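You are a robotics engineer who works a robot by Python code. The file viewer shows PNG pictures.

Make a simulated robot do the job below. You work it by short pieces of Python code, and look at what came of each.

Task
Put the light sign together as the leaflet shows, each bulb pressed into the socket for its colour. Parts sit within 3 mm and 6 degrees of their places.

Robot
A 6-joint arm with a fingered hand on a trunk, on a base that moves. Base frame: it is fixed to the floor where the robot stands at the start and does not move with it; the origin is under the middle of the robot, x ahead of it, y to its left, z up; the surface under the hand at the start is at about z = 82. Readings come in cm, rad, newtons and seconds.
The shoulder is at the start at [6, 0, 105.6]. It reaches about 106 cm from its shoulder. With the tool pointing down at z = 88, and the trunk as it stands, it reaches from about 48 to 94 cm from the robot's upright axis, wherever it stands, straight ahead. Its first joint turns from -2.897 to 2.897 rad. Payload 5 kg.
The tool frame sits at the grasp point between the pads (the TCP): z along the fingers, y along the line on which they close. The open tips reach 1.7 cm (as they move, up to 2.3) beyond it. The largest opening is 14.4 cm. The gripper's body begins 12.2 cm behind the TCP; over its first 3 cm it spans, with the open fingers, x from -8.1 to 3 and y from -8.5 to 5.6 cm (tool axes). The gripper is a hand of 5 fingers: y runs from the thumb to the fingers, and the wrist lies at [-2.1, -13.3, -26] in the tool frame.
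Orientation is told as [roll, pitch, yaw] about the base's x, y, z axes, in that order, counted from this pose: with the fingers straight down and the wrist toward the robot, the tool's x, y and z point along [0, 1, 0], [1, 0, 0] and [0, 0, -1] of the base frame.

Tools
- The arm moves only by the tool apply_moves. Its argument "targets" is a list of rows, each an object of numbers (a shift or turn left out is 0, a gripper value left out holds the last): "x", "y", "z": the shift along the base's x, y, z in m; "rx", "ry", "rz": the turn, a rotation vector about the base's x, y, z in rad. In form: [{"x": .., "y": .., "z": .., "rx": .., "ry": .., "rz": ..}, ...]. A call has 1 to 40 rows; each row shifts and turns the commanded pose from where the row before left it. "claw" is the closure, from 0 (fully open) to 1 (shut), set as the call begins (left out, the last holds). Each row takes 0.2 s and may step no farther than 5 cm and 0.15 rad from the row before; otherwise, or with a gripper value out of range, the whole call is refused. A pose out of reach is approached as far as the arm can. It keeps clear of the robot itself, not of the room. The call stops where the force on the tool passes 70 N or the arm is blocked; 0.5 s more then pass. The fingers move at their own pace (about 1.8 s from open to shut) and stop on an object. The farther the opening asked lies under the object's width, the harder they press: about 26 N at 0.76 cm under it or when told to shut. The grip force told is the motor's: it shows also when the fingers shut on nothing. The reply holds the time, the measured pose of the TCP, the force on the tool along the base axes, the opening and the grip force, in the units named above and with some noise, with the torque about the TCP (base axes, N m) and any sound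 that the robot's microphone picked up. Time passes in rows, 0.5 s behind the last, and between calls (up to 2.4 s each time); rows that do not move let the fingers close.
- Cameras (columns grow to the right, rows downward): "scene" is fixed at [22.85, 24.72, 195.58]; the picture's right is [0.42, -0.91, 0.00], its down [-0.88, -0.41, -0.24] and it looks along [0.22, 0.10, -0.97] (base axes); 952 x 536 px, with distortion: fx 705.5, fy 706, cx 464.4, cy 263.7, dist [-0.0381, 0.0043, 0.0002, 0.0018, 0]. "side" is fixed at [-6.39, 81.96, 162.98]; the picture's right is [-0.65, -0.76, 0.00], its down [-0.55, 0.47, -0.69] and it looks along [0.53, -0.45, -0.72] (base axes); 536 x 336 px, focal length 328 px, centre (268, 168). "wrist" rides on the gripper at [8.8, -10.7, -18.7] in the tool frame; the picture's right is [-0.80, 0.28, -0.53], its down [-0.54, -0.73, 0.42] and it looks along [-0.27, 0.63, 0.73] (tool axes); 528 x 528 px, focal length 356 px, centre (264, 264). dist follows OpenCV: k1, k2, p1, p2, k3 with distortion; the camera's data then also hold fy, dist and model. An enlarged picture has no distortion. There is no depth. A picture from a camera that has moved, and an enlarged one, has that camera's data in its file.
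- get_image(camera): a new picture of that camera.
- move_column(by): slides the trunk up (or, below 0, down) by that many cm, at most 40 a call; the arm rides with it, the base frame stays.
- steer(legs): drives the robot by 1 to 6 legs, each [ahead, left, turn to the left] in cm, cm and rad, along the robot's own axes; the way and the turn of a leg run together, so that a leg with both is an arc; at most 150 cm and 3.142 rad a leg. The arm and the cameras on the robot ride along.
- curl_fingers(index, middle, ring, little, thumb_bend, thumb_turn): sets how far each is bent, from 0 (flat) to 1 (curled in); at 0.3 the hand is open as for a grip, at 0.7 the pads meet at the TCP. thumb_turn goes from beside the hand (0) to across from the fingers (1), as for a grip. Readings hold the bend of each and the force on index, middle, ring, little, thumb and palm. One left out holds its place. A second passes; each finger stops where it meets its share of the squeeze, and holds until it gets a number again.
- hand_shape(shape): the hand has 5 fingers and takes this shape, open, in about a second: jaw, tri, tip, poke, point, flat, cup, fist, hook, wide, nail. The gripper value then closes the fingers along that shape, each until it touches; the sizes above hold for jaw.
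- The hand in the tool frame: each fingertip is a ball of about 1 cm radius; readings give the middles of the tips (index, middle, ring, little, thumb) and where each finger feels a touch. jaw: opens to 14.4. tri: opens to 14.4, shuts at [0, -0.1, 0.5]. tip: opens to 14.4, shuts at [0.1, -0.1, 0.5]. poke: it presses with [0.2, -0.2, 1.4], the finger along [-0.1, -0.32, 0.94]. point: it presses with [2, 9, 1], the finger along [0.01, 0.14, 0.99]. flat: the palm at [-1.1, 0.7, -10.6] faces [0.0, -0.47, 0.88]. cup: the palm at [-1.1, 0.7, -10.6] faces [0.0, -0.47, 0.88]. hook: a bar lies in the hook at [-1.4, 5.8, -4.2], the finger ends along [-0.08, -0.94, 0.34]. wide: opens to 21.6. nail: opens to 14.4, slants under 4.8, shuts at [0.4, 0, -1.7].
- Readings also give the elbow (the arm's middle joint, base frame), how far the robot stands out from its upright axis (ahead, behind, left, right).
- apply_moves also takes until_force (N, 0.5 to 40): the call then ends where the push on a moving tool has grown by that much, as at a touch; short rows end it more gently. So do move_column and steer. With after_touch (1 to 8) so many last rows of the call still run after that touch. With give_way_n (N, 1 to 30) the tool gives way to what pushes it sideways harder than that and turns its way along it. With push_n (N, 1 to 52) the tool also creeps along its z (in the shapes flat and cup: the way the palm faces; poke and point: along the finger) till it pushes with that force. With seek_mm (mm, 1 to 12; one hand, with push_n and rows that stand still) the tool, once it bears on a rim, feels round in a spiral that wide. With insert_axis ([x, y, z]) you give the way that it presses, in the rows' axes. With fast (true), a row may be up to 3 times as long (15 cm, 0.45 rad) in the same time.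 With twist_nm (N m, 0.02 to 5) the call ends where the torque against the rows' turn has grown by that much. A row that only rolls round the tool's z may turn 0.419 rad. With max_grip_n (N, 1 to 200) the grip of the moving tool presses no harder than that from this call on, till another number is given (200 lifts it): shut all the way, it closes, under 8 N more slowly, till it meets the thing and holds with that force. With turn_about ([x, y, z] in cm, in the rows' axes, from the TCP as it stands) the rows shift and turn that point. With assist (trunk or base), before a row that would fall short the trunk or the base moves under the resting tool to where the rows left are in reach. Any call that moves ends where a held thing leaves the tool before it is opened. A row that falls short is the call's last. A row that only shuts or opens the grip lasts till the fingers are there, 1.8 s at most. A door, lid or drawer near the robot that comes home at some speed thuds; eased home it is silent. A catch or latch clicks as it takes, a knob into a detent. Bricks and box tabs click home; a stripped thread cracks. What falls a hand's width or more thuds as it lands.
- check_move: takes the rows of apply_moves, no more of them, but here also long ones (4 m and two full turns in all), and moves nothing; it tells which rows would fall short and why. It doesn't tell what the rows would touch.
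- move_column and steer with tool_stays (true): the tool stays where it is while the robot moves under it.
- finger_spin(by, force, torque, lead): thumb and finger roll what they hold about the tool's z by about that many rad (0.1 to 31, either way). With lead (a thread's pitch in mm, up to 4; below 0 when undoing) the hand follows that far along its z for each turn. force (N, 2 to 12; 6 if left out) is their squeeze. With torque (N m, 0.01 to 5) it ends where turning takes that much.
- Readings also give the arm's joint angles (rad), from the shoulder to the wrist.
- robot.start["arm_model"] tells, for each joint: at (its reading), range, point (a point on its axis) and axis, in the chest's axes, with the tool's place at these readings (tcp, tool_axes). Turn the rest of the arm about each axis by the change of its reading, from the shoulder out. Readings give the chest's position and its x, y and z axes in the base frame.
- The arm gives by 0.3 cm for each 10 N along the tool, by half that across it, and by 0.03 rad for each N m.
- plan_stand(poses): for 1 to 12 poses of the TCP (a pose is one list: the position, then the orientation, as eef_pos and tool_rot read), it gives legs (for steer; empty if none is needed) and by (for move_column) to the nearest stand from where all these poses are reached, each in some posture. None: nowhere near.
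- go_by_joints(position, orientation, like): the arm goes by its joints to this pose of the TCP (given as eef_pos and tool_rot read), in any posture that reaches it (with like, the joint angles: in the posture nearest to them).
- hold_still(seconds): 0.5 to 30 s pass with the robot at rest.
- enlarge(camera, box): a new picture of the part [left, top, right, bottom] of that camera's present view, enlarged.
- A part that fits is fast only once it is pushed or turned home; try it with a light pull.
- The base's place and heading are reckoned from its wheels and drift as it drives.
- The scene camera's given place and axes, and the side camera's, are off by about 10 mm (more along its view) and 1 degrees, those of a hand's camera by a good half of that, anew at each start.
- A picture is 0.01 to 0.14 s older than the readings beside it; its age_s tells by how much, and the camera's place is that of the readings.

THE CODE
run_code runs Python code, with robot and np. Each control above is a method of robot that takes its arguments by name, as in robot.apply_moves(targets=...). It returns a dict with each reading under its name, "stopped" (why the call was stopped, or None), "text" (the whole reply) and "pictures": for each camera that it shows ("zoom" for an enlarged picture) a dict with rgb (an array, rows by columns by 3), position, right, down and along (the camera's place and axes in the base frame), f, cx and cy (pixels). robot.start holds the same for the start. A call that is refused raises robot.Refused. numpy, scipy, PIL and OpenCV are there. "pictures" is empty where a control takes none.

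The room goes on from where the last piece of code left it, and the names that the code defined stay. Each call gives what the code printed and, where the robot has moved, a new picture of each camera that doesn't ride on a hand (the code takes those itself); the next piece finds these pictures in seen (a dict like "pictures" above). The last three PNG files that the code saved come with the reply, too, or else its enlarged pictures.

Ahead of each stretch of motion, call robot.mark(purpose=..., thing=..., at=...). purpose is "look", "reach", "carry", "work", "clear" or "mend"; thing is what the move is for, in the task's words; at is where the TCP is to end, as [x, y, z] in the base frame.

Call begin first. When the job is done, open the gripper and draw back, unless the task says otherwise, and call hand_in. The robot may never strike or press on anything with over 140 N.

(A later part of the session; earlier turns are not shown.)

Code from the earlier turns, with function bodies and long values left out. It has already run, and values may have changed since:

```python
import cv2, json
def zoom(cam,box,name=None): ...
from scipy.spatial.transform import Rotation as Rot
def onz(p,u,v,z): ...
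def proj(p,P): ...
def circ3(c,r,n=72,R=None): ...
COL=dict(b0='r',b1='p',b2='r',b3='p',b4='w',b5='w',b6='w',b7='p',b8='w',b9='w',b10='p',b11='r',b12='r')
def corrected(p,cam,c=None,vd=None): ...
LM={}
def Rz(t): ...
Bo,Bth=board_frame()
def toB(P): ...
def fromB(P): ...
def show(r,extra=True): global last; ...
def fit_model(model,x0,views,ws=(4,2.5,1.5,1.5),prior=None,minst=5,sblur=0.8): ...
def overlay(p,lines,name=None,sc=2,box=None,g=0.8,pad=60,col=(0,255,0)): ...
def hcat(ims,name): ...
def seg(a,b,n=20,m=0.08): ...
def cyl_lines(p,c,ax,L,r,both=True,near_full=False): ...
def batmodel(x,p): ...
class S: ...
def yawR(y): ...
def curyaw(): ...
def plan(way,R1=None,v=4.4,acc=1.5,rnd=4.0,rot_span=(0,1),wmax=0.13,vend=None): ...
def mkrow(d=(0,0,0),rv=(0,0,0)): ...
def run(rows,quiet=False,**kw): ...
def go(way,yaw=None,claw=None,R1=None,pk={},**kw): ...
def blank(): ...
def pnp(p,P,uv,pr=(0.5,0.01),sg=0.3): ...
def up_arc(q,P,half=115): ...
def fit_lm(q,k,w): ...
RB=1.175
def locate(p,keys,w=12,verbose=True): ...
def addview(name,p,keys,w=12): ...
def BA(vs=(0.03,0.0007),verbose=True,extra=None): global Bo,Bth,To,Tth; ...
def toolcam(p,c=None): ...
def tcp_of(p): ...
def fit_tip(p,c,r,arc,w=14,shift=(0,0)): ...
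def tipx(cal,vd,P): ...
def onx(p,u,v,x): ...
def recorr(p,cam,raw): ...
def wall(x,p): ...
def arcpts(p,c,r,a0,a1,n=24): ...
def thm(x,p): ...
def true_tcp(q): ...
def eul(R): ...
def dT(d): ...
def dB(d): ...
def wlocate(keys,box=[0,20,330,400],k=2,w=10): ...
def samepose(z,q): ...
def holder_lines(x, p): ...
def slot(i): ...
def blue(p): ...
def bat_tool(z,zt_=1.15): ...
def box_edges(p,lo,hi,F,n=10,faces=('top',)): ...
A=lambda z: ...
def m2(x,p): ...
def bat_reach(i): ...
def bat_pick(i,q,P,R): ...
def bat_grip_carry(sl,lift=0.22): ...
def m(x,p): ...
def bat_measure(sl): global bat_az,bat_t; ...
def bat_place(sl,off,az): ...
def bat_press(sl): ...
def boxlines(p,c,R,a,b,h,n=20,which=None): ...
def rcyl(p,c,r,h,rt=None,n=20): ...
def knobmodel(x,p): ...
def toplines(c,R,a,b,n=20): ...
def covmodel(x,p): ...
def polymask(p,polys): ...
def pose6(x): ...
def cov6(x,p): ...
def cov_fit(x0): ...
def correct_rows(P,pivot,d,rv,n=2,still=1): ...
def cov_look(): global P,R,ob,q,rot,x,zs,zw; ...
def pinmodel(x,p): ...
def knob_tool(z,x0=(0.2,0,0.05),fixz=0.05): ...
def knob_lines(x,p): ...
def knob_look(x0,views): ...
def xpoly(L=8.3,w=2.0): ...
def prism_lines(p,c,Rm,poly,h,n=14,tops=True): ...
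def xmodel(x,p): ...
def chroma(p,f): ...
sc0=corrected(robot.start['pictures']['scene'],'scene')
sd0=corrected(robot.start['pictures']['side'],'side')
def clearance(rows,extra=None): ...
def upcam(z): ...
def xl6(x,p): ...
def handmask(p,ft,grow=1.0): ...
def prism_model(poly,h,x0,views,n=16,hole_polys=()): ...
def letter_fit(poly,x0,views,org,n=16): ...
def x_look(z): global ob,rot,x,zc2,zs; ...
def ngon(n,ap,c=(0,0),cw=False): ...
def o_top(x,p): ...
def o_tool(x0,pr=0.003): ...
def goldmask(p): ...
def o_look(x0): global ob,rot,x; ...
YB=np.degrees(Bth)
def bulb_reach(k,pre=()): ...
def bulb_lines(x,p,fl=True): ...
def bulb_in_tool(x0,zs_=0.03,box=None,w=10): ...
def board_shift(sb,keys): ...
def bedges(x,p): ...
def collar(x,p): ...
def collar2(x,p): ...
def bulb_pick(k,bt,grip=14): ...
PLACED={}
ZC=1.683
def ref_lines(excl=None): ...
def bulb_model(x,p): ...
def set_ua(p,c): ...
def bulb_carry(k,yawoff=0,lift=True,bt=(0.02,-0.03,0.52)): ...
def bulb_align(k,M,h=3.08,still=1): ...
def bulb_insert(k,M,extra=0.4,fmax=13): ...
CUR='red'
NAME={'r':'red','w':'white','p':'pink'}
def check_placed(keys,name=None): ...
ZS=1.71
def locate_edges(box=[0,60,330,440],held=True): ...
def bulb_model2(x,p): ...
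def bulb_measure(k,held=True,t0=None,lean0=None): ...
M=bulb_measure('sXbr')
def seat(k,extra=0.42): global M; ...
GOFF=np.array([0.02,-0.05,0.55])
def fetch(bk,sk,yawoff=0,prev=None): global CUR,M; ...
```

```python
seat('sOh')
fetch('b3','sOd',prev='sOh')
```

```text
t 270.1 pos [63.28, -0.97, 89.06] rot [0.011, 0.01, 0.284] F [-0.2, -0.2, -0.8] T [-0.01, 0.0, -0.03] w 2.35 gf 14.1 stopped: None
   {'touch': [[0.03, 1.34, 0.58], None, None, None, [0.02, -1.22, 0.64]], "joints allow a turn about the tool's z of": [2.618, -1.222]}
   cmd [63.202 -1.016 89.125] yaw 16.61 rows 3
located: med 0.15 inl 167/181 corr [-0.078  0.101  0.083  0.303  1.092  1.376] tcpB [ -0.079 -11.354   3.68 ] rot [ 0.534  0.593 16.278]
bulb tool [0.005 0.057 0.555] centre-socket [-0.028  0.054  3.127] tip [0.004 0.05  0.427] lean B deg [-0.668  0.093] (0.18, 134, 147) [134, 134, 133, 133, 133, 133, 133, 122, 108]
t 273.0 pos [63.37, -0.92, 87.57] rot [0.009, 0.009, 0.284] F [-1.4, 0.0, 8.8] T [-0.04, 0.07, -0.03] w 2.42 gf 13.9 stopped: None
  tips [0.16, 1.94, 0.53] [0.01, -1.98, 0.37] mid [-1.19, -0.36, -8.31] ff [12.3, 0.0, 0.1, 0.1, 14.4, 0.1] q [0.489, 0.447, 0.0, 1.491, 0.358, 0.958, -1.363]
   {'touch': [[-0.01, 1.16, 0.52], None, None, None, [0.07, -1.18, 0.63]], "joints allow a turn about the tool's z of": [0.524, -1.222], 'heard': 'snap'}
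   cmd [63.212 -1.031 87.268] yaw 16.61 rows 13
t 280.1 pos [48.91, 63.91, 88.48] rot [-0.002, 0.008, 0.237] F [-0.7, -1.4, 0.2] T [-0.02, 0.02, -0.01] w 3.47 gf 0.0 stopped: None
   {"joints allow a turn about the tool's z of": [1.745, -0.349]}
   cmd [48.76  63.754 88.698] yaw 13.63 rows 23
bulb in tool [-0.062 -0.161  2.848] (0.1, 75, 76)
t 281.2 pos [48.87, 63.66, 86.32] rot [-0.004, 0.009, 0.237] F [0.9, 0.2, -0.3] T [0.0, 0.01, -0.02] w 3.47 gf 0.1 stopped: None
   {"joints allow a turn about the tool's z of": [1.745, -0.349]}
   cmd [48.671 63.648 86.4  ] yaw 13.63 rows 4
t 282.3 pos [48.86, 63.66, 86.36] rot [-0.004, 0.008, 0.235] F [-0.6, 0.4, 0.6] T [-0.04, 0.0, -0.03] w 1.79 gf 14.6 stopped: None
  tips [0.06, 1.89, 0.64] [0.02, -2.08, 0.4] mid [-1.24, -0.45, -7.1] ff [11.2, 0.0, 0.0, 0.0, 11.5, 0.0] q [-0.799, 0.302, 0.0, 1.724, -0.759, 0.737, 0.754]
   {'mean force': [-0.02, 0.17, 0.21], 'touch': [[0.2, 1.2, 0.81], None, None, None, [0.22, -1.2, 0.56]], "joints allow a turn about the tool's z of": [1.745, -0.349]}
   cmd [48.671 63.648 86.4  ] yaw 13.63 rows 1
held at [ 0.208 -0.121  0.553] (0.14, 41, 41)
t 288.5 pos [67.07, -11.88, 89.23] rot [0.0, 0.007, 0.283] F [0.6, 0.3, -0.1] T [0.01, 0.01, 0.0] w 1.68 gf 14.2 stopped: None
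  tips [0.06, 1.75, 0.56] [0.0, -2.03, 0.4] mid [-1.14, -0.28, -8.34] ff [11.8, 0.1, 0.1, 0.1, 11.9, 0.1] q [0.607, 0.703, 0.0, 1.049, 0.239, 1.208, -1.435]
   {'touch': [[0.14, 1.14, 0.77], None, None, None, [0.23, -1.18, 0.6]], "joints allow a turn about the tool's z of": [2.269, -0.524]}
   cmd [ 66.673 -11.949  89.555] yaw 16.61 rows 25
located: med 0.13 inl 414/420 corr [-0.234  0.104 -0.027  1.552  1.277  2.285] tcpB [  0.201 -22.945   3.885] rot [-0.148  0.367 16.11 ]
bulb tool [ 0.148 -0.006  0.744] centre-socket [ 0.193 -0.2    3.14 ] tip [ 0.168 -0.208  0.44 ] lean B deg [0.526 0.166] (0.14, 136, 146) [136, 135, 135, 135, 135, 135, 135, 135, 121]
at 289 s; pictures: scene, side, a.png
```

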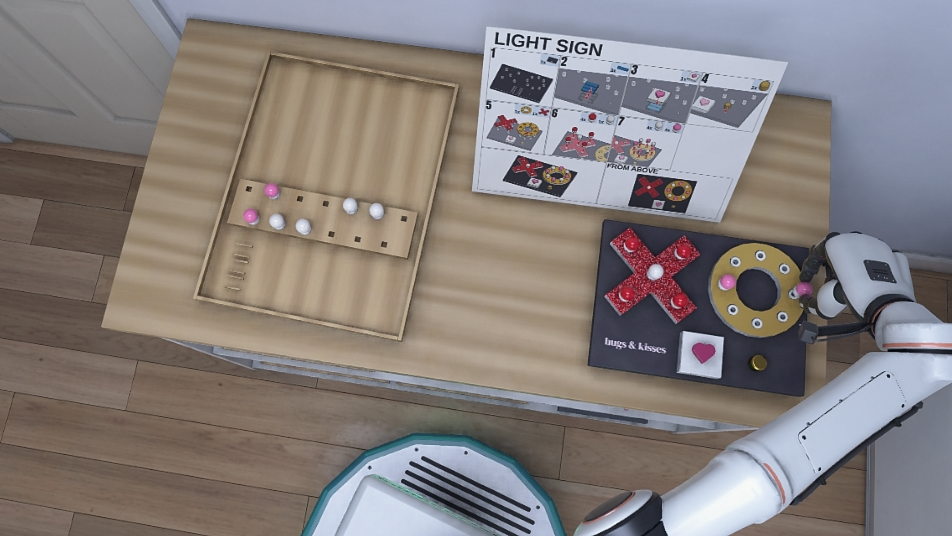

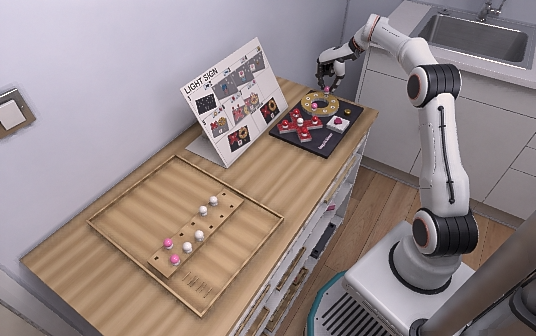

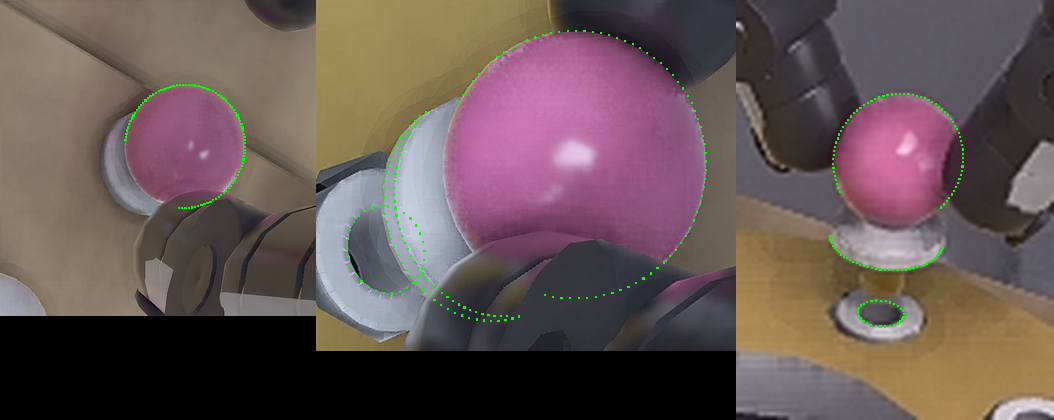

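```python
def bulb_carry(k,yawoff=0,lift=True,bt=(0.02,-0.03,0.52)):
    yaw=YB+yawoff; tg=LM[k]+[0,0,3.72]-yawR(yaw)@np.array(bt); top=93.5
    a=S.pos.copy(); a[2]=top-0.3; b=tg.copy(); b[2]=top+0.5; b+=dB([-0.3,0.6,0])
    way=[a,b,tg]
    if toB(b)[0]>1.5: way.insert(1,fromB([-1,22,top-Bo[2]+0.3]))
    rows=plan(way,yawR(yaw),rnd=[2.5]*(len(way)-1),rot_span=(0.08,0.88))
    if lift: rows=[mkrow([0,0,0.25])]+rows; rows[-3]['z']-=0.0025
    cl=clearance(rows); assert cl>1.5,cl
    r=run(rows+[mkrow()]); assert 1.5<r['grip_width']<2.7 and r['finger_force']>5
    return r
seat('sOd')
fetch('b5','sOa',yawoff=20,prev='sOd')
```

```text
t 289.4 pos [66.7, -11.73, 89.3] rot [0.001, -0.002, 0.281] F [0.1, 0.2, 0.2] T [-0.01, 0.03, 0.02] w 1.64 gf 14.1 stopped: None
   {'touch': [[0.24, 1.23, 0.83], None, None, None, [0.25, -1.16, 0.59]], "joints allow a turn about the tool's z of": [2.269, -0.524]}
   cmd [ 66.528 -11.878  89.276] yaw 16.61 rows 3
located: med 0.13 inl 404/412 corr [-0.192 -0.013  0.107 -0.297 -0.381  0.632] tcpB [  0.014 -22.704   3.94 ] rot [ 0.011 -0.087 16.129]
bulb tool [ 0.157 -0.008  0.737] centre-socket [0.01  0.052 3.203] tip [0.001 0.053 0.503] lean B deg [ 0.204 -0.006] (0.14, 133, 147) [133, 133, 133, 133, 132, 132, 132, 132, 122]
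t 292.4 pos [66.77, -11.95, 87.68] rot [-0.001, -0.002, 0.281] F [-1.4, -0.4, 7.0] T [0.0, 0.03, 0.02] w 1.62 gf 13.8 stopped: None
  tips [0.06, 1.75, 0.56] [0.02, -1.96, 0.31] mid [-1.14, -0.28, -8.34] ff [13.2, 0.1, 0.0, 0.1, 15.2, 0.0] q [0.611, 0.7, 0.0, 1.094, 0.278, 1.164, -1.454]
   {'touch': [[0.15, 1.14, 0.77], None, None, None, [0.13, -1.15, 0.63]], "joints allow a turn about the tool's z of": [2.269, -0.524], 'heard': 'snap'}
   cmd [ 66.54  -11.884  87.452] yaw 16.61 rows 13
t 299.6 pos [51.2, 55.16, 88.69] rot [-0.001, 0.004, 0.237] F [-0.2, 0.0, 0.9] T [0.01, -0.01, -0.03] w 3.51 gf 0.2 stopped: None
   {"joints allow a turn about the tool's z of": [2.094, -0.175]}
   cmd [50.883 55.009 88.689] yaw 13.63 rows 24
bulb in tool [-0.021 -0.175  2.94 ] (0.08, 74, 74)
t 300.6 pos [50.98, 55.09, 86.35] rot [-0.003, 0.006, 0.237] F [-0.1, 0.9, -0.2] T [-0.05, 0.0, 0.01] w 3.51 gf 0.1 stopped: None
   {"joints allow a turn about the tool's z of": [2.094, -0.175]}
   cmd [50.771 54.939 86.298] yaw 13.63 rows 4
t 301.7 pos [50.96, 55.14, 86.35] rot [-0.003, 0.004, 0.237] F [-0.1, -0.3, 0.2] T [0.0, -0.02, 0.0] w 2.06 gf 13.6 stopped: None
  tips [0.07, 1.75, 0.54] [0.0, -2.2, 0.4] mid [-1.15, -0.55, -7.13] ff [10.2, 0.1, 0.0, 0.0, 9.8, 0.1] q [-0.646, 0.192, 0.0, 1.874, -0.654, 0.613, 0.618]
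   {'mean force': [0.25, 0.02, 0.37], 'touch': [[0.13, 1.1, 0.66], None, None, None, [0.01, -1.37, 0.57]], "joints allow a turn about the tool's z of": [2.094, -0.175]}
   cmd [50.771 54.939 86.298] yaw 13.63 rows 1
held at [ 0.069 -0.162  0.55 ] (0.09, 42, 42)
t 306.8 pos [68.12, -1.28, 89.72] rot [-0.001, 0.008, 0.635] F [0.7, -0.4, 0.4] T [-0.02, 0.03, 0.0] w 1.86 gf 14.2 stopped: None
  tips [0.07, 1.75, 0.54] [0.0, -2.2, 0.4] mid [-1.14, -0.31, -8.38] ff [11.4, 0.0, 0.1, 0.0, 11.5, 0.0] q [0.49, 0.693, 0.0, 1.054, 0.234, 1.377, -1.702]
   {'touch': [[0.02, 1.18, 0.71], None, None, None, [0.09, -1.32, 0.59]], "joints allow a turn about the tool's z of": [2.618, -0.349]}
   cmd [67.748 -1.443 89.72 ] yaw 36.61 rows 21
located: med 0.23 inl 157/169 corr [-0.176  0.078  0.056  0.158  1.664  1.433] tcpB [  4.331 -13.059   4.402] rot [ 0.03   0.474 36.372]
bulb tool [ 0.055 -0.121  0.647] centre-socket [ 0.232 -0.008  3.757] tip [ 0.249 -0.025  1.058] lean B deg [-0.363  0.365] (0.15, 132, 144) [132, 130, 130, 129, 129, 129, 129, 113, 112]
at 307 s; pictures: scene, side, a.png
```

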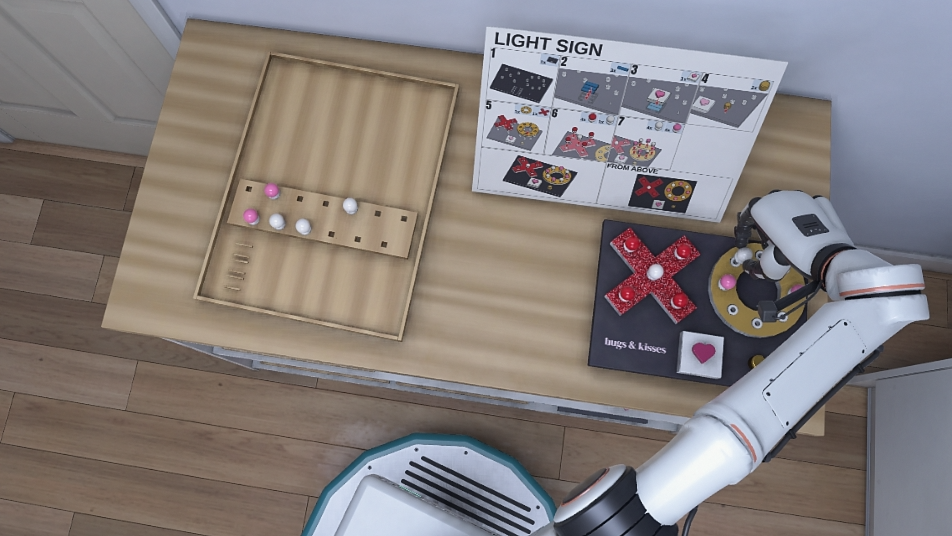

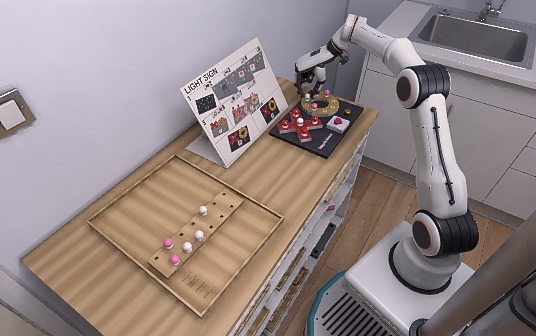

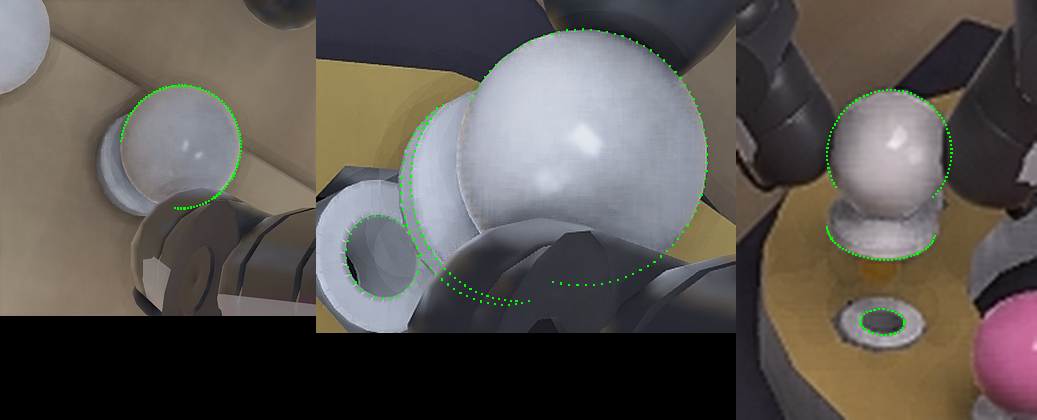

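```python
for uv in [(365,38),(450,62),(536,92)]: print('sink counter edge',onz(sd0,*uv,88))
seat('sOa')
fetch('b4','sOe',yawoff=20,prev='sOa')
```

```text
sink counter edge [ 87.017 -62.918  88.   ]
sink counter edge [ 45.981 -72.952  88.   ]
sink counter edge [ 10.434 -76.603  88.   ]
t 307.8 pos [67.91, -1.33, 89.04] rot [0.011, 0.006, 0.637] F [-0.2, -0.3, 1.1] T [0.0, -0.01, -0.01] w 1.88 gf 13.9 stopped: None
   {'touch': [[0.08, 1.14, 0.71], None, None, None, [0.06, -1.23, 0.58]], "joints allow a turn about the tool's z of": [2.618, -0.524]}
   cmd [67.687 -1.417 89.175] yaw 36.61 rows 3
located: med 0.22 inl 160/174 corr [-0.13  -0.034  0.024 -0.132  1.299  1.569] tcpB [  4.023 -13.113   3.697] rot [ 0.598  0.455 36.371]
bulb tool [ 0.061 -0.117  0.646] centre-socket [-0.076 -0.049  3.054] tip [-0.083 -0.05   0.354] lean B deg [0.15 0.02] (0.17, 116, 142) [116, 115, 114, 114, 114, 112, 112, 100, 98]
t 310.1 pos [67.92, -1.37, 88.55] rot [0.007, 0.006, 0.635] F [-0.3, 0.4, -0.6] T [0.02, -0.04, -0.01] w 1.93 gf 14.4 stopped: stopped in row 9: the force on the tool changed by as much as was asked; the commanded pose now lies on the row's line, as far along as the tool got
  tips [0.14, 1.72, 0.45] [0.08, -2.15, 0.5] mid [-1.14, -0.31, -8.38] ff [12.0, 0.0, 0.0, 0.0, 12.0, 0.1] q [0.494, 0.695, 0.0, 1.079, 0.251, 1.36, -1.714]
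   {'touch': [[0.02, 0.95, 0.73], None, None, None, [0.11, -1.43, 0.6]], "joints allow a turn about the tool's z of": [2.618, -0.524], 'stopped in row 9': "the force on the tool changed by as much as was asked; the commanded pose now lies on the row's line, as far along as the tool got"}
   cmd [67.691 -1.425 87.358] yaw 36.61 rows 12
located: med 0.19 inl 155/169 corr [-0.177  0.069 -0.025  0.911  1.496  0.718] tcpB [  4.115 -13.024   3.284] rot [ 0.479  0.356 36.369]
bulb tool [ 0.045 -0.174  0.643] centre-socket [-0.031  0.004  2.644] tip [ 0.088 -0.003 -0.053] lean B deg [-2.531  0.152] (0.14, 118, 129) [118, 117, 116, 116, 116, 115, 115, 100, 95]
Traceback (most recent call last):
  File "code96", line 3, in <module>
    seat('sOa')
    ~~~~^^^^^^^
  File "code93", line 17, in seat
    M=bulb_measure(k,t0=M['t']-[0,0,0.08]); hcat(M['ims'],'b.png'); raise RuntimeError('no snap')
                                                                    ^^^^^^^^^^^^^^^^^^^^^^^^^^^^^
RuntimeError: no snap
at 310 s; pictures: scene, side, b.png
```

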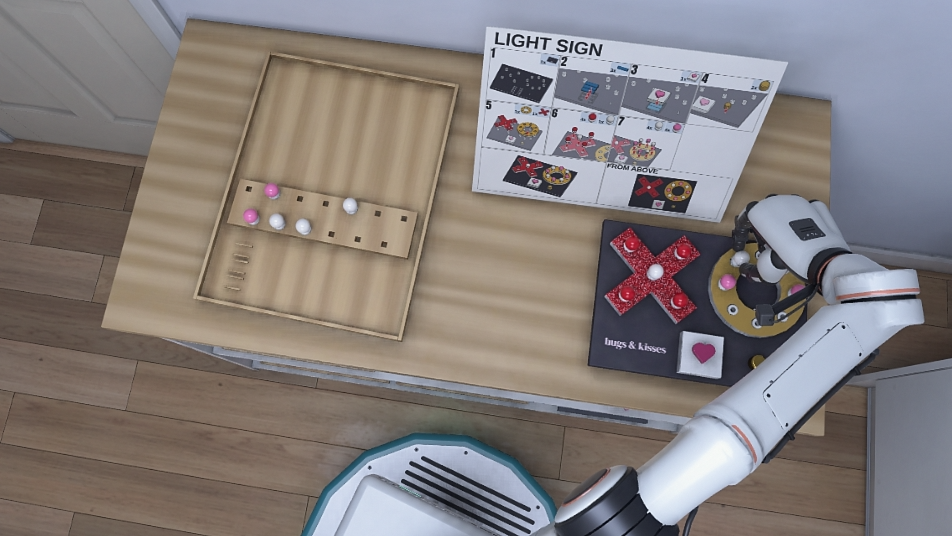

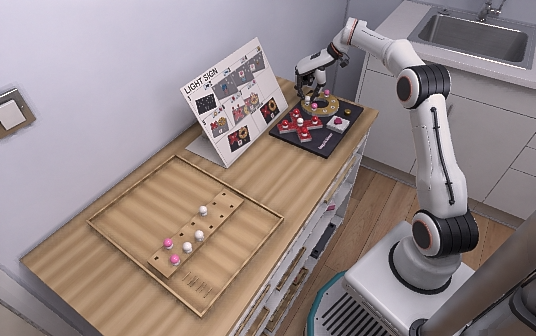

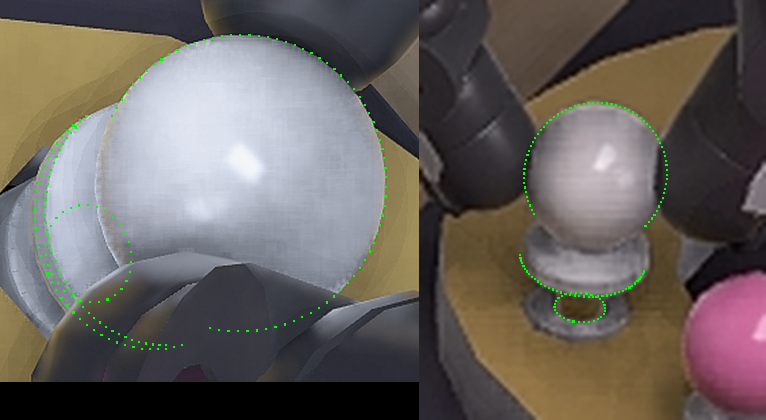

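```python
def bulb_measure3(k,M):
    q,P,R=M['q'],M['P'],M['R']; c=M['c']; ft=np.array(last['fingertips'])
    zw=samepose(zoom('wrist',[214,305,302,393]),q); zw['mask']=handmask(zw,ft,0.8); zw['wscale']=2; set_ua(zw,c)
    uv=proj(sd0,c); zs=set_ua(corrected(zoom('side',[uv[0]-45,uv[1]-28,uv[0]+45,uv[1]+28]),'side'),c)
    uv=proj(sc0,c); zc_=set_ua(corrected(zoom('scene',[uv[0]-80,uv[1]-45,uv[0]+80,uv[1]+45]),'scene'),c)
    for z in (zs,zc_):
        m_=np.ones(z['rgb'].shape[:2],np.uint8)
        for tp,dv,rr in((ft[0],[0,1.6,-1.7],1.0),(ft[4],[0,-1.6,-2.8],1.15)):
            a=np.int32(proj(z,P+R@tp)); b=np.int32(proj(z,P+R@(tp+dv))); rp=int(rr*z['f']/np.linalg.norm(c-z['position'])); cv2.line(m_,tuple(a),tuple(b),0,2*rp)
        z['mask']=m_
    views=[zw,zs,zc_]; res=[]
    for l0 in [(0,0),(0.04,0),(-0.04,0),(0,0.04),(0,-0.04)]:
        x,e=fit_model(bulb_model2,[*c,*l0],views,ws=(3,2,1.5),prior=[1,1,1,0.2,0.2],minst=6); res.append((e[1],x,e))
        Rk=Rot.from_euler('xy',x[3:5]).as_matrix(); print(e,toB(x[:3])-toB(LM[k]),np.degrees((Rz(-Bth)@Rk[:,2])[:2]))
    res.sort(key=lambda t:-t[0]); _,x,e=res[0]; Rk=Rot.from_euler('xy',x[3:5]).as_matrix()
    print('tip',toB(x[:3]-Rk[:,2]*2.65)-toB(LM[k]))
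    hcat([overlay(z,bulb_model2(x,z)+[circ3(LM[k],0.8,30)],sc=520,pad=25,g=0.8) for z in views],'b.png')
    return dict(M,c=x[:3],Rk=Rk,e=e)
M3=bulb_measure3('sOa',M)
```

```text
(0.2, 164, 205) [-0.032  0.002  2.649] [-0.587 -0.154]
(0.19, 164, 205) [-0.032  0.002  2.649] [-0.605 -0.153]
(0.18, 169, 205) [-0.032  0.002  2.649] [-0.699 -0.117]
(0.19, 167, 202) [-0.032  0.002  2.649] [-0.508 -0.186]
(0.19, 164, 204) [-0.032  0.002  2.648] [-0.593 -0.144]
tip [ 0.     0.007 -0.001]
at 310 s; pictures: b.png
```

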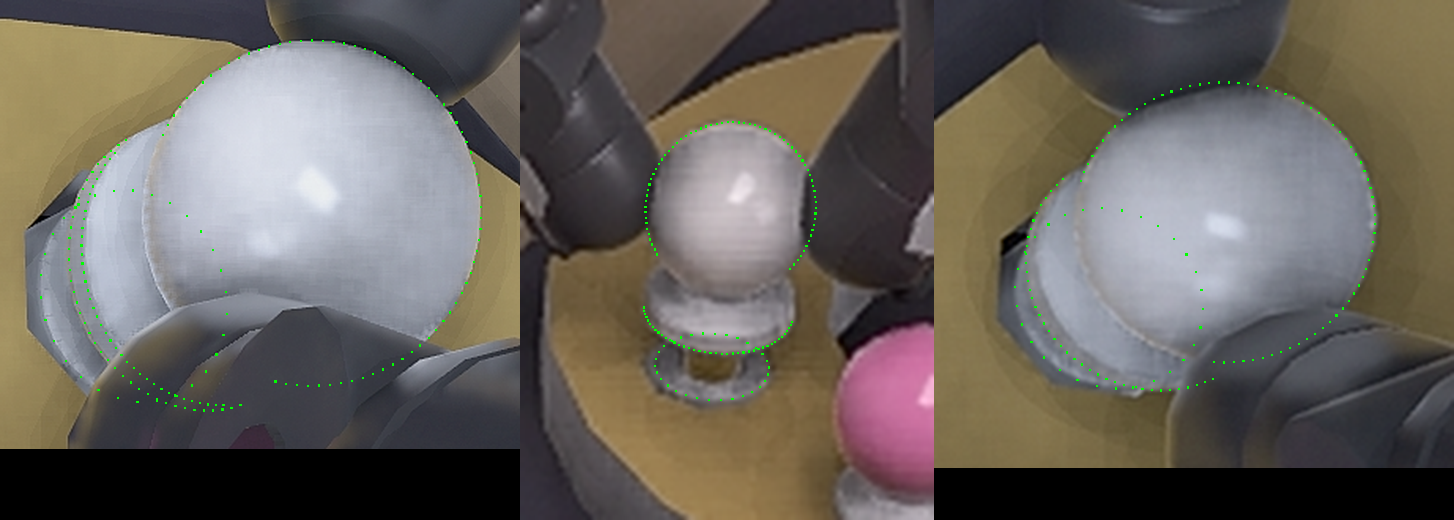

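```python
S.pos=M['P'].copy()
r=run([mkrow(dB([0.02,0,-0.1]))]+[mkrow([0,0,-0.13])]*10,until_force=20,max_grip_n=20)
M=bulb_measure('sOa',t0=M['t']); hcat(M['ims'],'b.png')
```

```text
t 312.6 pos [67.89, -1.25, 87.66] rot [0.006, 0.007, 0.636] F [0.5, -1.2, 8.1] T [-0.04, 0.07, 0.01] w 1.89 gf 19.9 stopped: None
  tips [0.14, 1.72, 0.45] [0.08, -2.15, 0.5] mid [-1.14, -0.31, -8.38] ff [18.8, 0.0, 0.0, 0.1, 20.5, 0.0] q [0.494, 0.698, 0.0, 1.098, 0.267, 1.335, -1.719]
   {'touch': [[0.02, 0.96, 0.65], None, None, None, [0.08, -1.44, 0.58]], "joints allow a turn about the tool's z of": [2.618, -0.524], 'heard': 'snap'}
   cmd [67.709 -1.379 87.336] yaw 36.61 rows 11
located: med 0.17 inl 150/167 corr [-0.268 -0.055  0.045  0.606  1.485  0.867] tcpB [  4.116 -13.018   2.343] rot [ 0.288  0.302 36.282]
bulb tool [ 0.173 -0.326  0.338] centre-socket [-0.213  0.077  2.009] tip [ 0.082  0.047 -0.675] lean B deg [-6.246  0.641] (0.38, 94, 134) [94, 93, 92, 91, 84, 82, 80, 79, 78]
at 313 s; pictures: scene, side, b.png
```

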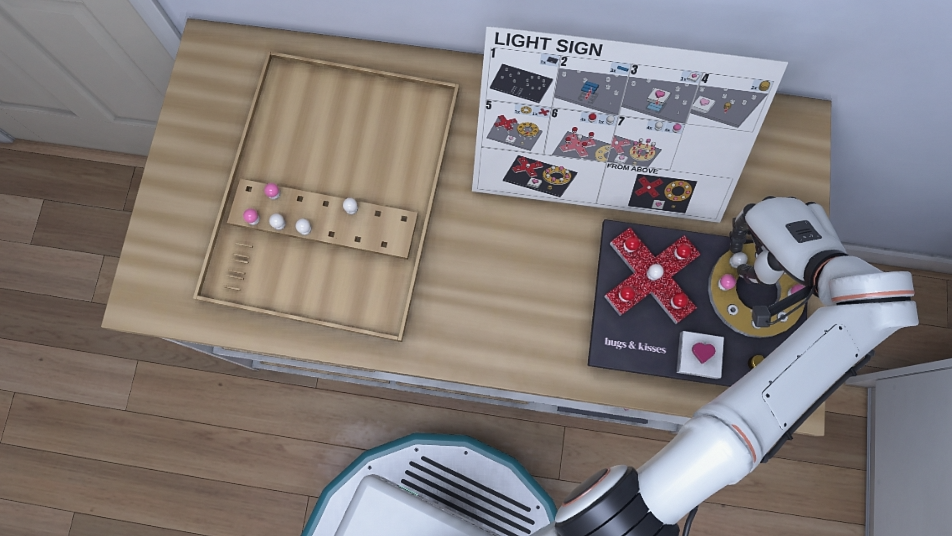

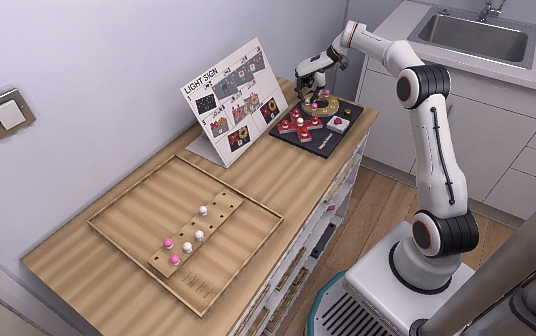

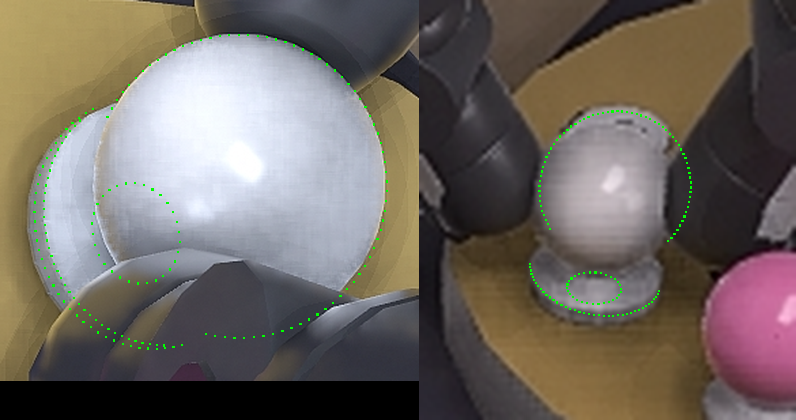

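```python
S.pos=np.array([67.71,-1.38,87.34])
def bulb_measure3(k,M,show_all=False):
    q,P,R=M['q'],M['P'],M['R']; c=M['c']; ft=np.array(last['fingertips'])
    zw=samepose(zoom('wrist',[214,305,302,393]),q); zw['mask']=handmask(zw,ft,0.8); zw['wscale']=2; set_ua(zw,c)
    uv=proj(sd0,c); zs=set_ua(corrected(zoom('side',[uv[0]-45,uv[1]-28,uv[0]+45,uv[1]+28]),'side'),c)
    uv=proj(sc0,c); zc_=set_ua(corrected(zoom('scene',[uv[0]-80,uv[1]-45,uv[0]+80,uv[1]+45]),'scene'),c)
    for z in (zs,zc_):
        m_=np.ones(z['rgb'].shape[:2],np.uint8)
        for tp,dv,rr in((ft[0],[0,1.6,-1.7],1.0),(ft[4],[0,-1.6,-2.8],1.15)):
            a=np.int32(proj(z,P+R@tp)); b=np.int32(proj(z,P+R@(tp+dv))); rp=int(rr*z['f']/np.linalg.norm(c-z['position'])); cv2.line(m_,tuple(a),tuple(b),0,2*rp)
        z['mask']=m_
    views=[zw,zs,zc_]; res=[]
    for l0 in [(0,0),(0.04,0),(-0.04,0),(0,0.04),(0,-0.04)]:
        x,e=fit_model(bulb_model2,[*c,*l0],views,ws=(3,2,1.5),prior=[1,1,0.15,0.2,0.2],minst=6); res.append((e[1],x,e))
    res.sort(key=lambda t:-t[0]); _,x,e=res[0]; Rk=Rot.from_euler('xy',x[3:5]).as_matrix()
    print('3 views: centre',toB(x[:3])-toB(LM[k]),'tip',toB(x[:3]-Rk[:,2]*2.7)-toB(LM[k]),'lean',np.degrees((Rz(-Bth)@Rk[:,2])[:2]),e,'tool',R.T@(x[:3]-P))
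    ims=[overlay(z,bulb_model2(x,z)+[circ3(LM[k],0.427,30)],sc=400,pad=25,g=0.9) for z in views]
    return dict(M,c=x[:3],Rk=Rk,e=e,ims=ims,t=R.T@(x[:3]-P))
_bm2=bulb_measure
def bulb_measure(k,held=True,t0=None):
    M=_bm2(k,held,t0); M3=bulb_measure3(k,M)
    return M3 if M3['e'][1]>=M['e'][1]+15 else dict(M,ims=M3['ims'])
fetch('b4','sOe',yawoff=20,prev='sOa')
```

```text
t 319.9 pos [49.95, 59.42, 88.6] rot [0.002, 0.008, 0.239] F [0.6, -0.3, 0.2] T [-0.02, 0.02, -0.02] w 3.65 gf 0.0 stopped: None
   {"joints allow a turn about the tool's z of": [1.92, -0.349]}
   cmd [49.823 59.383 88.689] yaw 13.63 rows 23
bulb in tool [ 0.031 -0.054  2.943] (0.06, 74, 74)
t 321.0 pos [49.95, 59.29, 86.26] rot [0.002, 0.01, 0.239] F [0.1, 0.3, 0.7] T [0.01, 0.03, -0.03] w 3.65 gf 0.0 stopped: None
   {"joints allow a turn about the tool's z of": [1.92, -0.175]}
   cmd [49.816 59.393 86.296] yaw 13.63 rows 4
t 322.5 pos [49.95, 59.3, 86.3] rot [0.002, 0.008, 0.239] F [-0.6, -0.2, 0.2] T [0.03, 0.0, 0.03] w 1.85 gf 14.0 stopped: None
  tips [0.14, 1.78, 0.61] [-0.04, -2.04, 0.53] mid [-1.21, -0.48, -7.62] ff [12.5, 0.0, 0.1, 0.0, 12.5, 0.1] q [-0.724, 0.244, 0.0, 1.805, -0.703, 0.668, 0.688]
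   {'mean force': [0.04, -0.07, 0.2], 'touch': [[0.05, 1.13, 0.59], None, None, None, [0.0, -1.26, 0.61]], "joints allow a turn about the tool's z of": [1.92, -0.175]}
   cmd [49.816 59.393 86.296] yaw 13.63 rows 1
held at [-0.003 -0.097  0.549] (0.1, 39, 39)
t 328.4 pos [62.49, -11.3, 89.7] rot [-0.004, 0.008, 0.633] F [0.1, 0.4, -0.8] T [-0.02, -0.03, 0.0] w 1.86 gf 13.7 stopped: None
  tips [0.14, 1.78, 0.61] [-0.04, -2.04, 0.53] mid [-1.24, -0.25, -8.27] ff [12.4, 0.1, 0.0, 0.1, 12.2, 0.0] q [0.66, 0.717, 0.0, 1.016, 0.201, 1.511, -1.887]
   {'touch': [[-0.04, 1.12, 0.61], None, None, None, [-0.05, -1.33, 0.59]], "joints allow a turn about the tool's z of": [2.967, -0.349]}
   cmd [ 62.324 -11.275  89.721] yaw 36.61 rows 24
located: med 0.19 inl 296/312 corr [-0.16   0.009  0.08  -0.894 -1.325  1.086] tcpB [ -3.869 -21.06    4.338] rot [-0.167  0.412 36.236]
bulb tool [-0.021 -0.071  0.558] centre-socket [ 0.03  -0.149  3.78 ] tip [ 0.153 -0.138  1.083] lean B deg [-2.606 -0.245] (0.14, 127, 143) [127, 126, 126, 126, 126, 125, 111, 110, 108]
3 views: centre [ 0.041 -0.185  3.759] tip [ 0.112 -0.141  1.06 ] lean [-1.508 -0.921] (0.21, 182, 223) tool [-0.058 -0.073  0.58 ]
at 328 s; pictures: scene, side, a.png
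```

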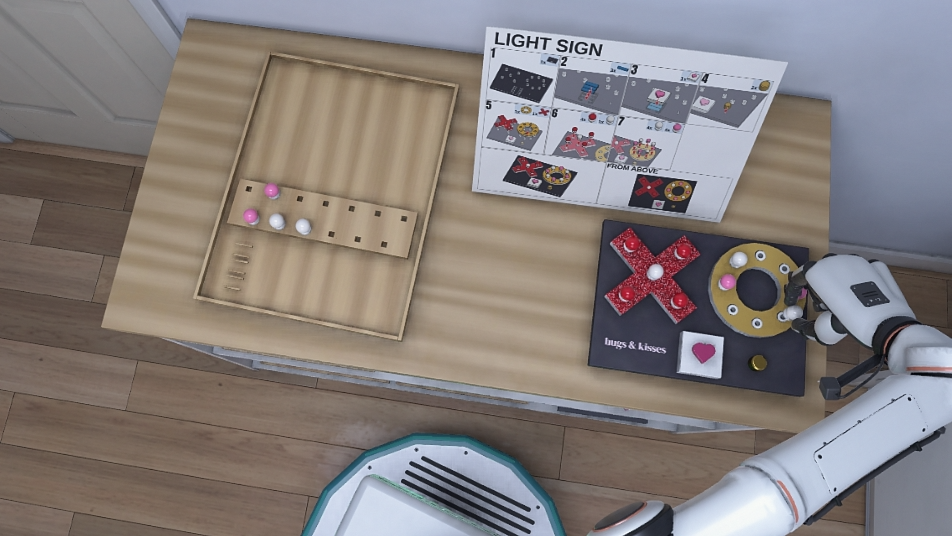

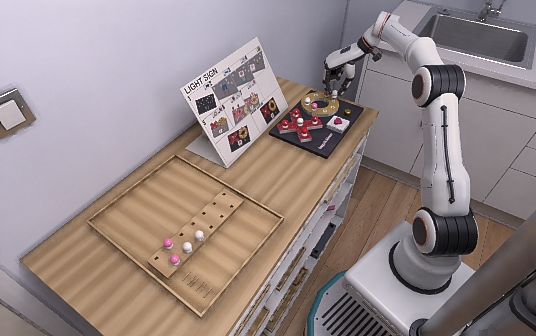

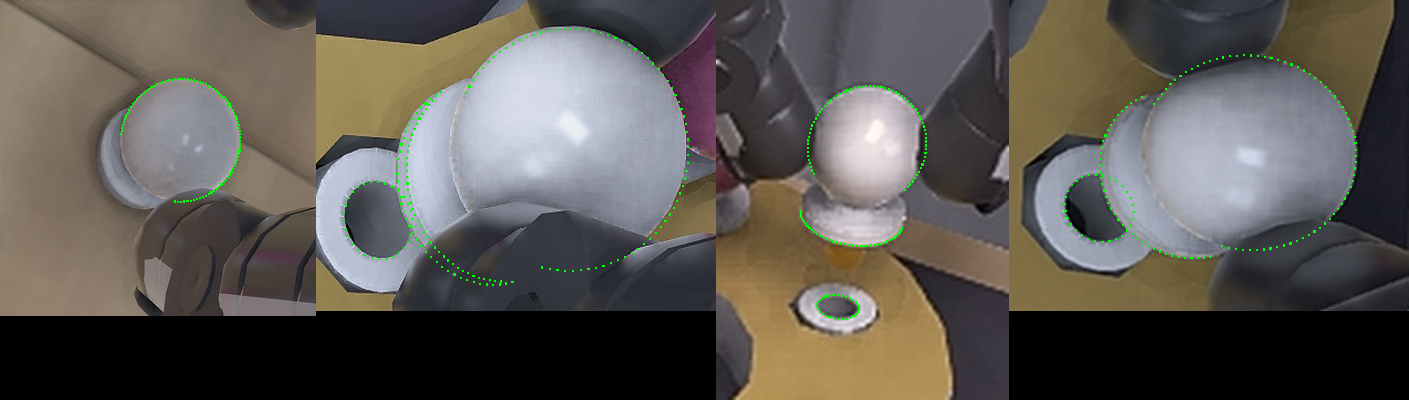

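```python
def bulb_insert(k,M,extra=0.42,fmax=13):
    robot.mark(purpose='work',thing=CUR+' bulb',at=list(M['P']-[0,0,(M['c']-LM[k])[2]-ZC]))
    S.pos=M['P'].copy(); tip=M['c']-M['Rk'][:,2]*2.3; d=(LM[k]-tip)*0.75-[0.02,0,0]; dz=(M['c']-LM[k])[2]-ZC+extra
    n=int(np.ceil((dz-0.1)/0.16))
    return run([mkrow([d[0],d[1],-0.1])]+[mkrow([0,0,-(dz-0.1)/n])]*n,until_force=fmax)
def seat(k,extra=0.42):
    global M
    tip=M['c']-M['Rk'][:,2]*2.7; off=np.linalg.norm((tip-LM[k])[:2]); lean=np.degrees(np.arccos(M['Rk'][2,2]))
    assert M['e'][1]>=80 and off<0.8 and lean<9,(off,lean,M['e'])
    if off>0.15 or lean>2.5:
        run(bulb_align(k,M,h=3.12),quiet=True); M=bulb_measure(k,t0=M['t'])
        tip=M['c']-M['Rk'][:,2]*2.7; assert np.linalg.norm((tip-LM[k])[:2])<0.22
        r=bulb_insert(k,M,extra)
    else:
        robot.mark(purpose='work',thing=CUR+' bulb',at=list(M['P']-[0,0,(M['c']-LM[k])[2]-ZC]))
        rows=bulb_align(k,M,h=3.05,still=0); dz=3.05-ZC+extra; n=11
        r=run(rows+[mkrow([0,0,-dz/n])]*n,until_force=13)
    ok='snap' in str(r.get('heard',''))
    if r['stopped']: S.pos[2]=r['eef_pos'][2]-0.1
    if not ok:
        M=bulb_measure(k,t0=M['t']); hcat(M['ims'],'b.png'); raise RuntimeError('no snap')
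    return r
seat('sOe')
fetch('b9','sOg',yawoff=-20,prev='sOe')
```

```text
t 329.1 pos [62.25, -11.11, 89.0] rot [-0.004, 0.034, 0.635] F [-0.1, 0.3, 0.1] T [0.0, 0.02, 0.01] w 1.78 gf 14.3 stopped: None
   {'touch': [[0.01, 1.15, 0.54], None, None, None, [0.09, -1.16, 0.6]], "joints allow a turn about the tool's z of": [2.967, -0.349]}
   cmd [ 62.257 -11.189  89.148] yaw 36.61 rows 3
located: med 0.20 inl 272/285 corr [-0.25   0.111  0.077  1.207 -0.611  1.939] tcpB [ -3.951 -20.848   3.641] rot [-0.319  1.84  36.258]
bulb tool [ 0.017 -0.022  0.607] centre-socket [-0.032  0.108  3.035] tip [0.022 0.094 0.335] lean B deg [-1.157  0.282] (0.14, 123, 136) [123, 123, 123, 123, 123, 122, 122, 103, 101]
3 views: centre [-0.033  0.105  3.037] tip [-0.027  0.1    0.337] lean [-0.118  0.109] (0.14, 196, 212) tool [ 0.014 -0.024  0.605]
t 331.9 pos [62.53, -11.19, 87.6] rot [-0.007, 0.033, 0.63] F [-3.5, -1.4, 6.4] T [0.0, 0.08, -0.01] w 1.79 gf 14.2 stopped: None
  tips [0.14, 1.78, 0.61] [0.13, -1.98, 0.4] mid [-1.24, -0.25, -8.27] ff [12.3, 0.1, 0.0, 0.0, 16.3, 0.0] q [0.648, 0.724, 0.0, 1.045, 0.199, 1.464, -1.874]
   {'touch': [[-0.02, 1.04, 0.53], None, None, None, [0.07, -1.33, 0.61]], "joints allow a turn about the tool's z of": [2.967, -0.349], 'heard': 'snap'}
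   cmd [ 62.219 -11.253  87.319] yaw 36.61 rows 12
t 339.7 pos [43.74, 64.63, 88.63] rot [-0.003, 0.009, 0.238] F [-0.1, 0.3, 0.1] T [0.02, 0.03, 0.0] w 3.46 gf 0.1 stopped: None
   {"joints allow a turn about the tool's z of": [1.745, -0.349]}
   cmd [43.37  64.768 88.691] yaw 13.63 rows 26
bulb in tool [ 0.207 -0.283  2.923] (0.09, 72, 72)
t 340.9 pos [43.39, 64.75, 86.22] rot [-0.005, 0.009, 0.238] F [0.7, 0.4, -0.4] T [-0.02, 0.02, -0.01] w 3.46 gf 0.1 stopped: None
   {"joints allow a turn about the tool's z of": [1.92, -0.349]}
   cmd [43.099 64.895 86.317] yaw 13.63 rows 4
t 342.4 pos [43.38, 64.75, 86.22] rot [-0.003, 0.009, 0.238] F [-0.1, -1.0, -0.3] T [-0.01, 0.02, -0.02] w 1.86 gf 13.9 stopped: None
  tips [0.15, 1.75, 0.54] [0.03, -2.17, 0.47] mid [-1.18, -0.49, -7.65] ff [12.7, 0.0, 0.0, 0.0, 12.8, 0.0] q [-0.895, 0.23, 0.0, 1.827, -0.843, 0.766, 0.894]
   {'mean force': [0.25, -0.05, 0.11], 'touch': [[0.07, 0.98, 0.41], None, None, None, [-0.06, -1.42, 0.53]], "joints allow a turn about the tool's z of": [1.92, -0.349]}
   cmd [43.099 64.895 86.317] yaw 13.63 rows 1
held at [-0.104 -0.073  0.546] (0.19, 38, 41)
t 348.1 pos [60.38, -3.55, 89.62] rot [-0.002, 0.006, -0.061] F [0.7, -1.0, -0.2] T [-0.04, -0.02, 0.01] w 1.77 gf 14.0 stopped: None
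  tips [0.11, 1.8, 0.58] [0.1, -2.1, 0.34] mid [-1.2, -0.34, -8.45] ff [12.2, 0.0, 0.0, 0.1, 12.2, 0.0] q [0.494, 0.291, 0.0, 1.662, 0.241, 0.74, -0.902]
   {'touch': [[0.0, 1.15, 0.54], None, None, None, [0.03, -1.26, 0.55]], "joints allow a turn about the tool's z of": [2.443, -1.571]}
   cmd [60.031 -3.658 89.716] yaw -3.39 rows 23
located: med 0.12 inl 159/166 corr [-0.214  0.121  0.111  0.297  0.19  -0.022] tcpB [ -3.766 -12.916   4.198] rot [-0.14   0.281 -3.548]
bulb tool [-0.034 -0.078  0.449] centre-socket [0.107 0.118 3.752] tip [0.361 0.032 1.065] lean B deg [-5.389  1.832] (0.21, 123, 134) [123, 123, 123, 123, 122, 122, 122, 108, 105]
3 views: centre [0.105 0.11  3.742] tip [0.349 0.022 1.055] lean [-5.167  1.881] (0.21, 156, 180) tool [-0.042 -0.077  0.458]
at 348 s; pictures: scene, side, a.png
```

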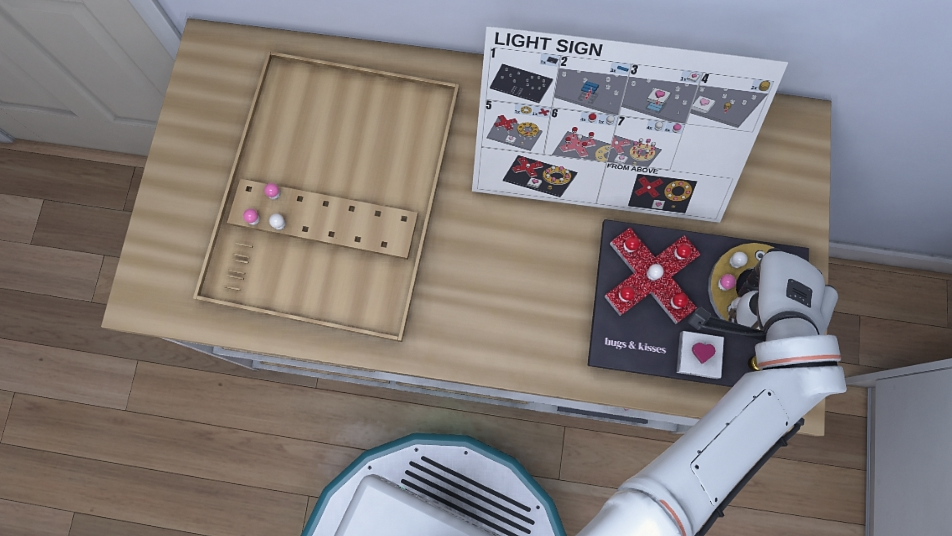

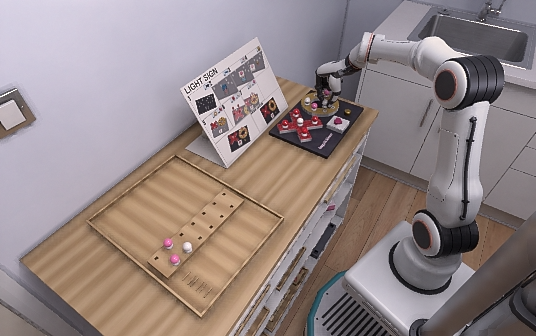

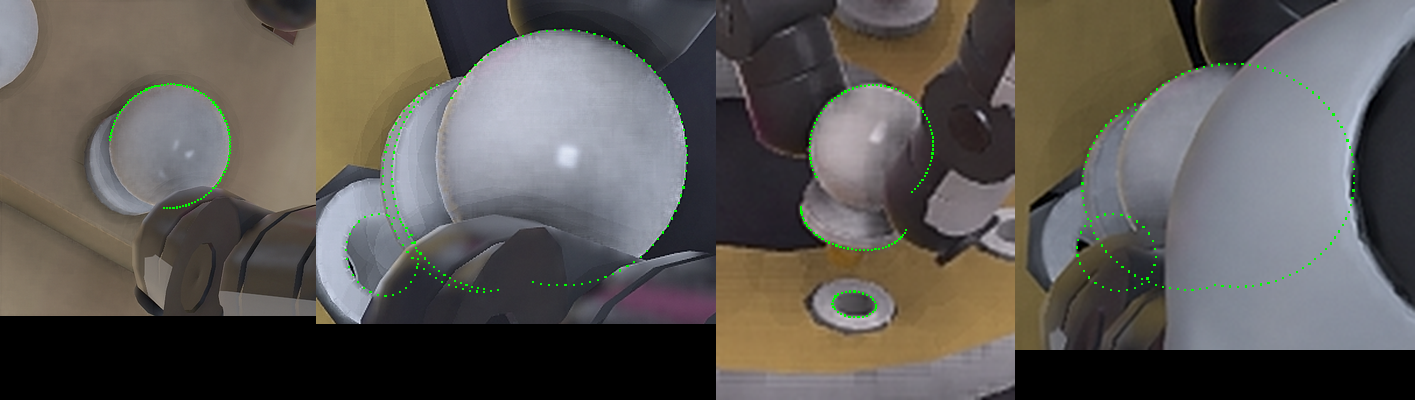

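```python
GOFF=np.array([0.03,-0.12,0.55])
seat('sOg')
fetch('b8','sOc',yawoff=-20,prev='sOg')
```

```text
t 349.0 pos [60.19, -3.73, 88.92] rot [-0.002, 0.103, -0.061] F [0.0, 0.9, -0.3] T [0.0, 0.01, 0.03] w 1.77 gf 14.6 stopped: None
   {'touch': [[0.01, 1.14, 0.49], None, None, None, [0.06, -1.22, 0.49]], "joints allow a turn about the tool's z of": [2.269, -1.396]}
   cmd [60.081 -3.672 89.018] yaw -3.39 rows 3
located: med 0.13 inl 148/161 corr [-0.155  0.058  0.059  0.631  0.576  0.283] tcpB [ -3.866 -13.039   3.644] rot [-0.223  5.878 -3.637]
bulb tool [-0.05  -0.075  0.457] centre-socket [-0.037 -0.006  3.199] tip [-0.042 -0.012  0.499] lean B deg [0.111 0.131] (0.14, 116, 129) [116, 116, 116, 115, 115, 115, 108, 108, 107]
3 views: centre [-0.039 -0.006  3.2  ] tip [-0.036 -0.009  0.5  ] lean [-0.056  0.076] (0.14, 144, 156) tool [-0.05  -0.077  0.456]
t 352.0 pos [60.16, -3.71, 87.47] rot [-0.003, 0.097, -0.062] F [0.3, 1.3, 7.2] T [0.03, -0.01, 0.01] w 1.76 gf 13.7 stopped: None
  tips [0.12, 1.7, 0.66] [0.1, -2.1, 0.34] mid [-1.2, -0.34, -8.45] ff [12.6, 0.1, 0.0, 0.0, 13.8, 0.1] q [0.48, 0.363, 0.0, 1.587, 0.112, 0.824, -0.831]
   {'touch': [[0.01, 1.1, 0.42], None, None, None, [-0.07, -1.29, 0.44]], "joints allow a turn about the tool's z of": [2.269, -1.396], 'heard': 'snap'}
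   cmd [60.051 -3.667 87.159] yaw -3.39 rows 13
t 359.6 pos [42.69, 69.22, 88.42] rot [-0.002, 0.009, 0.236] F [0.2, 0.2, -0.2] T [0.02, -0.02, -0.02] w 3.87 gf 0.1 stopped: None
   {"joints allow a turn about the tool's z of": [1.571, -0.524]}
   cmd [42.378 69.149 88.695] yaw 13.63 rows 25
bulb in tool [ 0.049 -0.264  2.757] (0.07, 72, 73)
t 360.8 pos [42.46, 69.02, 86.34] rot [-0.002, 0.009, 0.234] F [-0.6, 0.8, 0.0] T [0.02, 0.0, 0.07] w 3.87 gf 0.0 stopped: None
   {"joints allow a turn about the tool's z of": [1.745, -0.349]}
   cmd [42.233 69.134 86.488] yaw 13.63 rows 4
t 362.1 pos [42.47, 69.01, 86.36] rot [-0.002, 0.009, 0.234] F [0.0, 1.0, -1.1] T [0.0, -0.01, 0.02] w 2.05 gf 13.6 stopped: None
  tips [0.12, 1.89, 0.56] [-0.03, -2.02, 0.34] mid [-1.27, -0.53, -6.98] ff [9.5, 0.1, 0.0, 0.0, 9.6, 0.0] q [-0.958, 0.302, 0.0, 1.726, -0.864, 0.833, 0.918]
   {'mean force': [-0.18, 0.31, 0.21], 'touch': [[0.19, 1.18, 0.73], None, None, None, [0.1, -1.22, 0.63]], "joints allow a turn about the tool's z of": [1.745, -0.349]}
   cmd [42.233 69.134 86.488] yaw 13.63 rows 1
held at [ 0.183 -0.06   0.553] (0.16, 41, 41)
t 368.4 pos [70.05, -9.3, 89.68] rot [-0.003, 0.008, -0.059] F [1.0, -0.2, 0.2] T [0.02, 0.01, 0.0] w 1.99 gf 6.2 stopped: None
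  tips [0.12, 1.89, 0.56] [0.08, -1.94, 0.41] mid [-1.21, -0.33, -8.42] ff [5.1, 0.1, 0.0, 0.0, 5.2, 0.0] q [0.501, 0.627, 0.0, 1.161, 0.115, 0.93, -0.867]
   {'touch': [[0.18, 1.22, 0.69], None, None, None, [0.29, -1.19, 0.68]], "joints allow a turn about the tool's z of": [1.745, -0.698]}
   cmd [69.855 -9.269 89.724] yaw -3.39 rows 26
located: med 0.17 inl 174/177 corr [-0.121  0.163  0.081 -0.79   1.562  0.361] tcpB [  3.946 -21.21    4.382] rot [-0.216  0.651 -3.475]
bulb tool [0.208 0.065 0.744] centre-socket [ 0.111 -0.077  3.636] tip [ 0.079 -0.081  0.936] lean B deg [0.696 0.072] (0.21, 121, 135) [121, 120, 119, 119, 119, 118, 118, 113, 112]
3 views: centre [ 0.103 -0.073  3.641] tip [ 0.083 -0.075  0.941] lean [0.427 0.036] (0.28, 152, 173) tool [0.209 0.056 0.74 ]
at 368 s; pictures: scene, side, a.png
```

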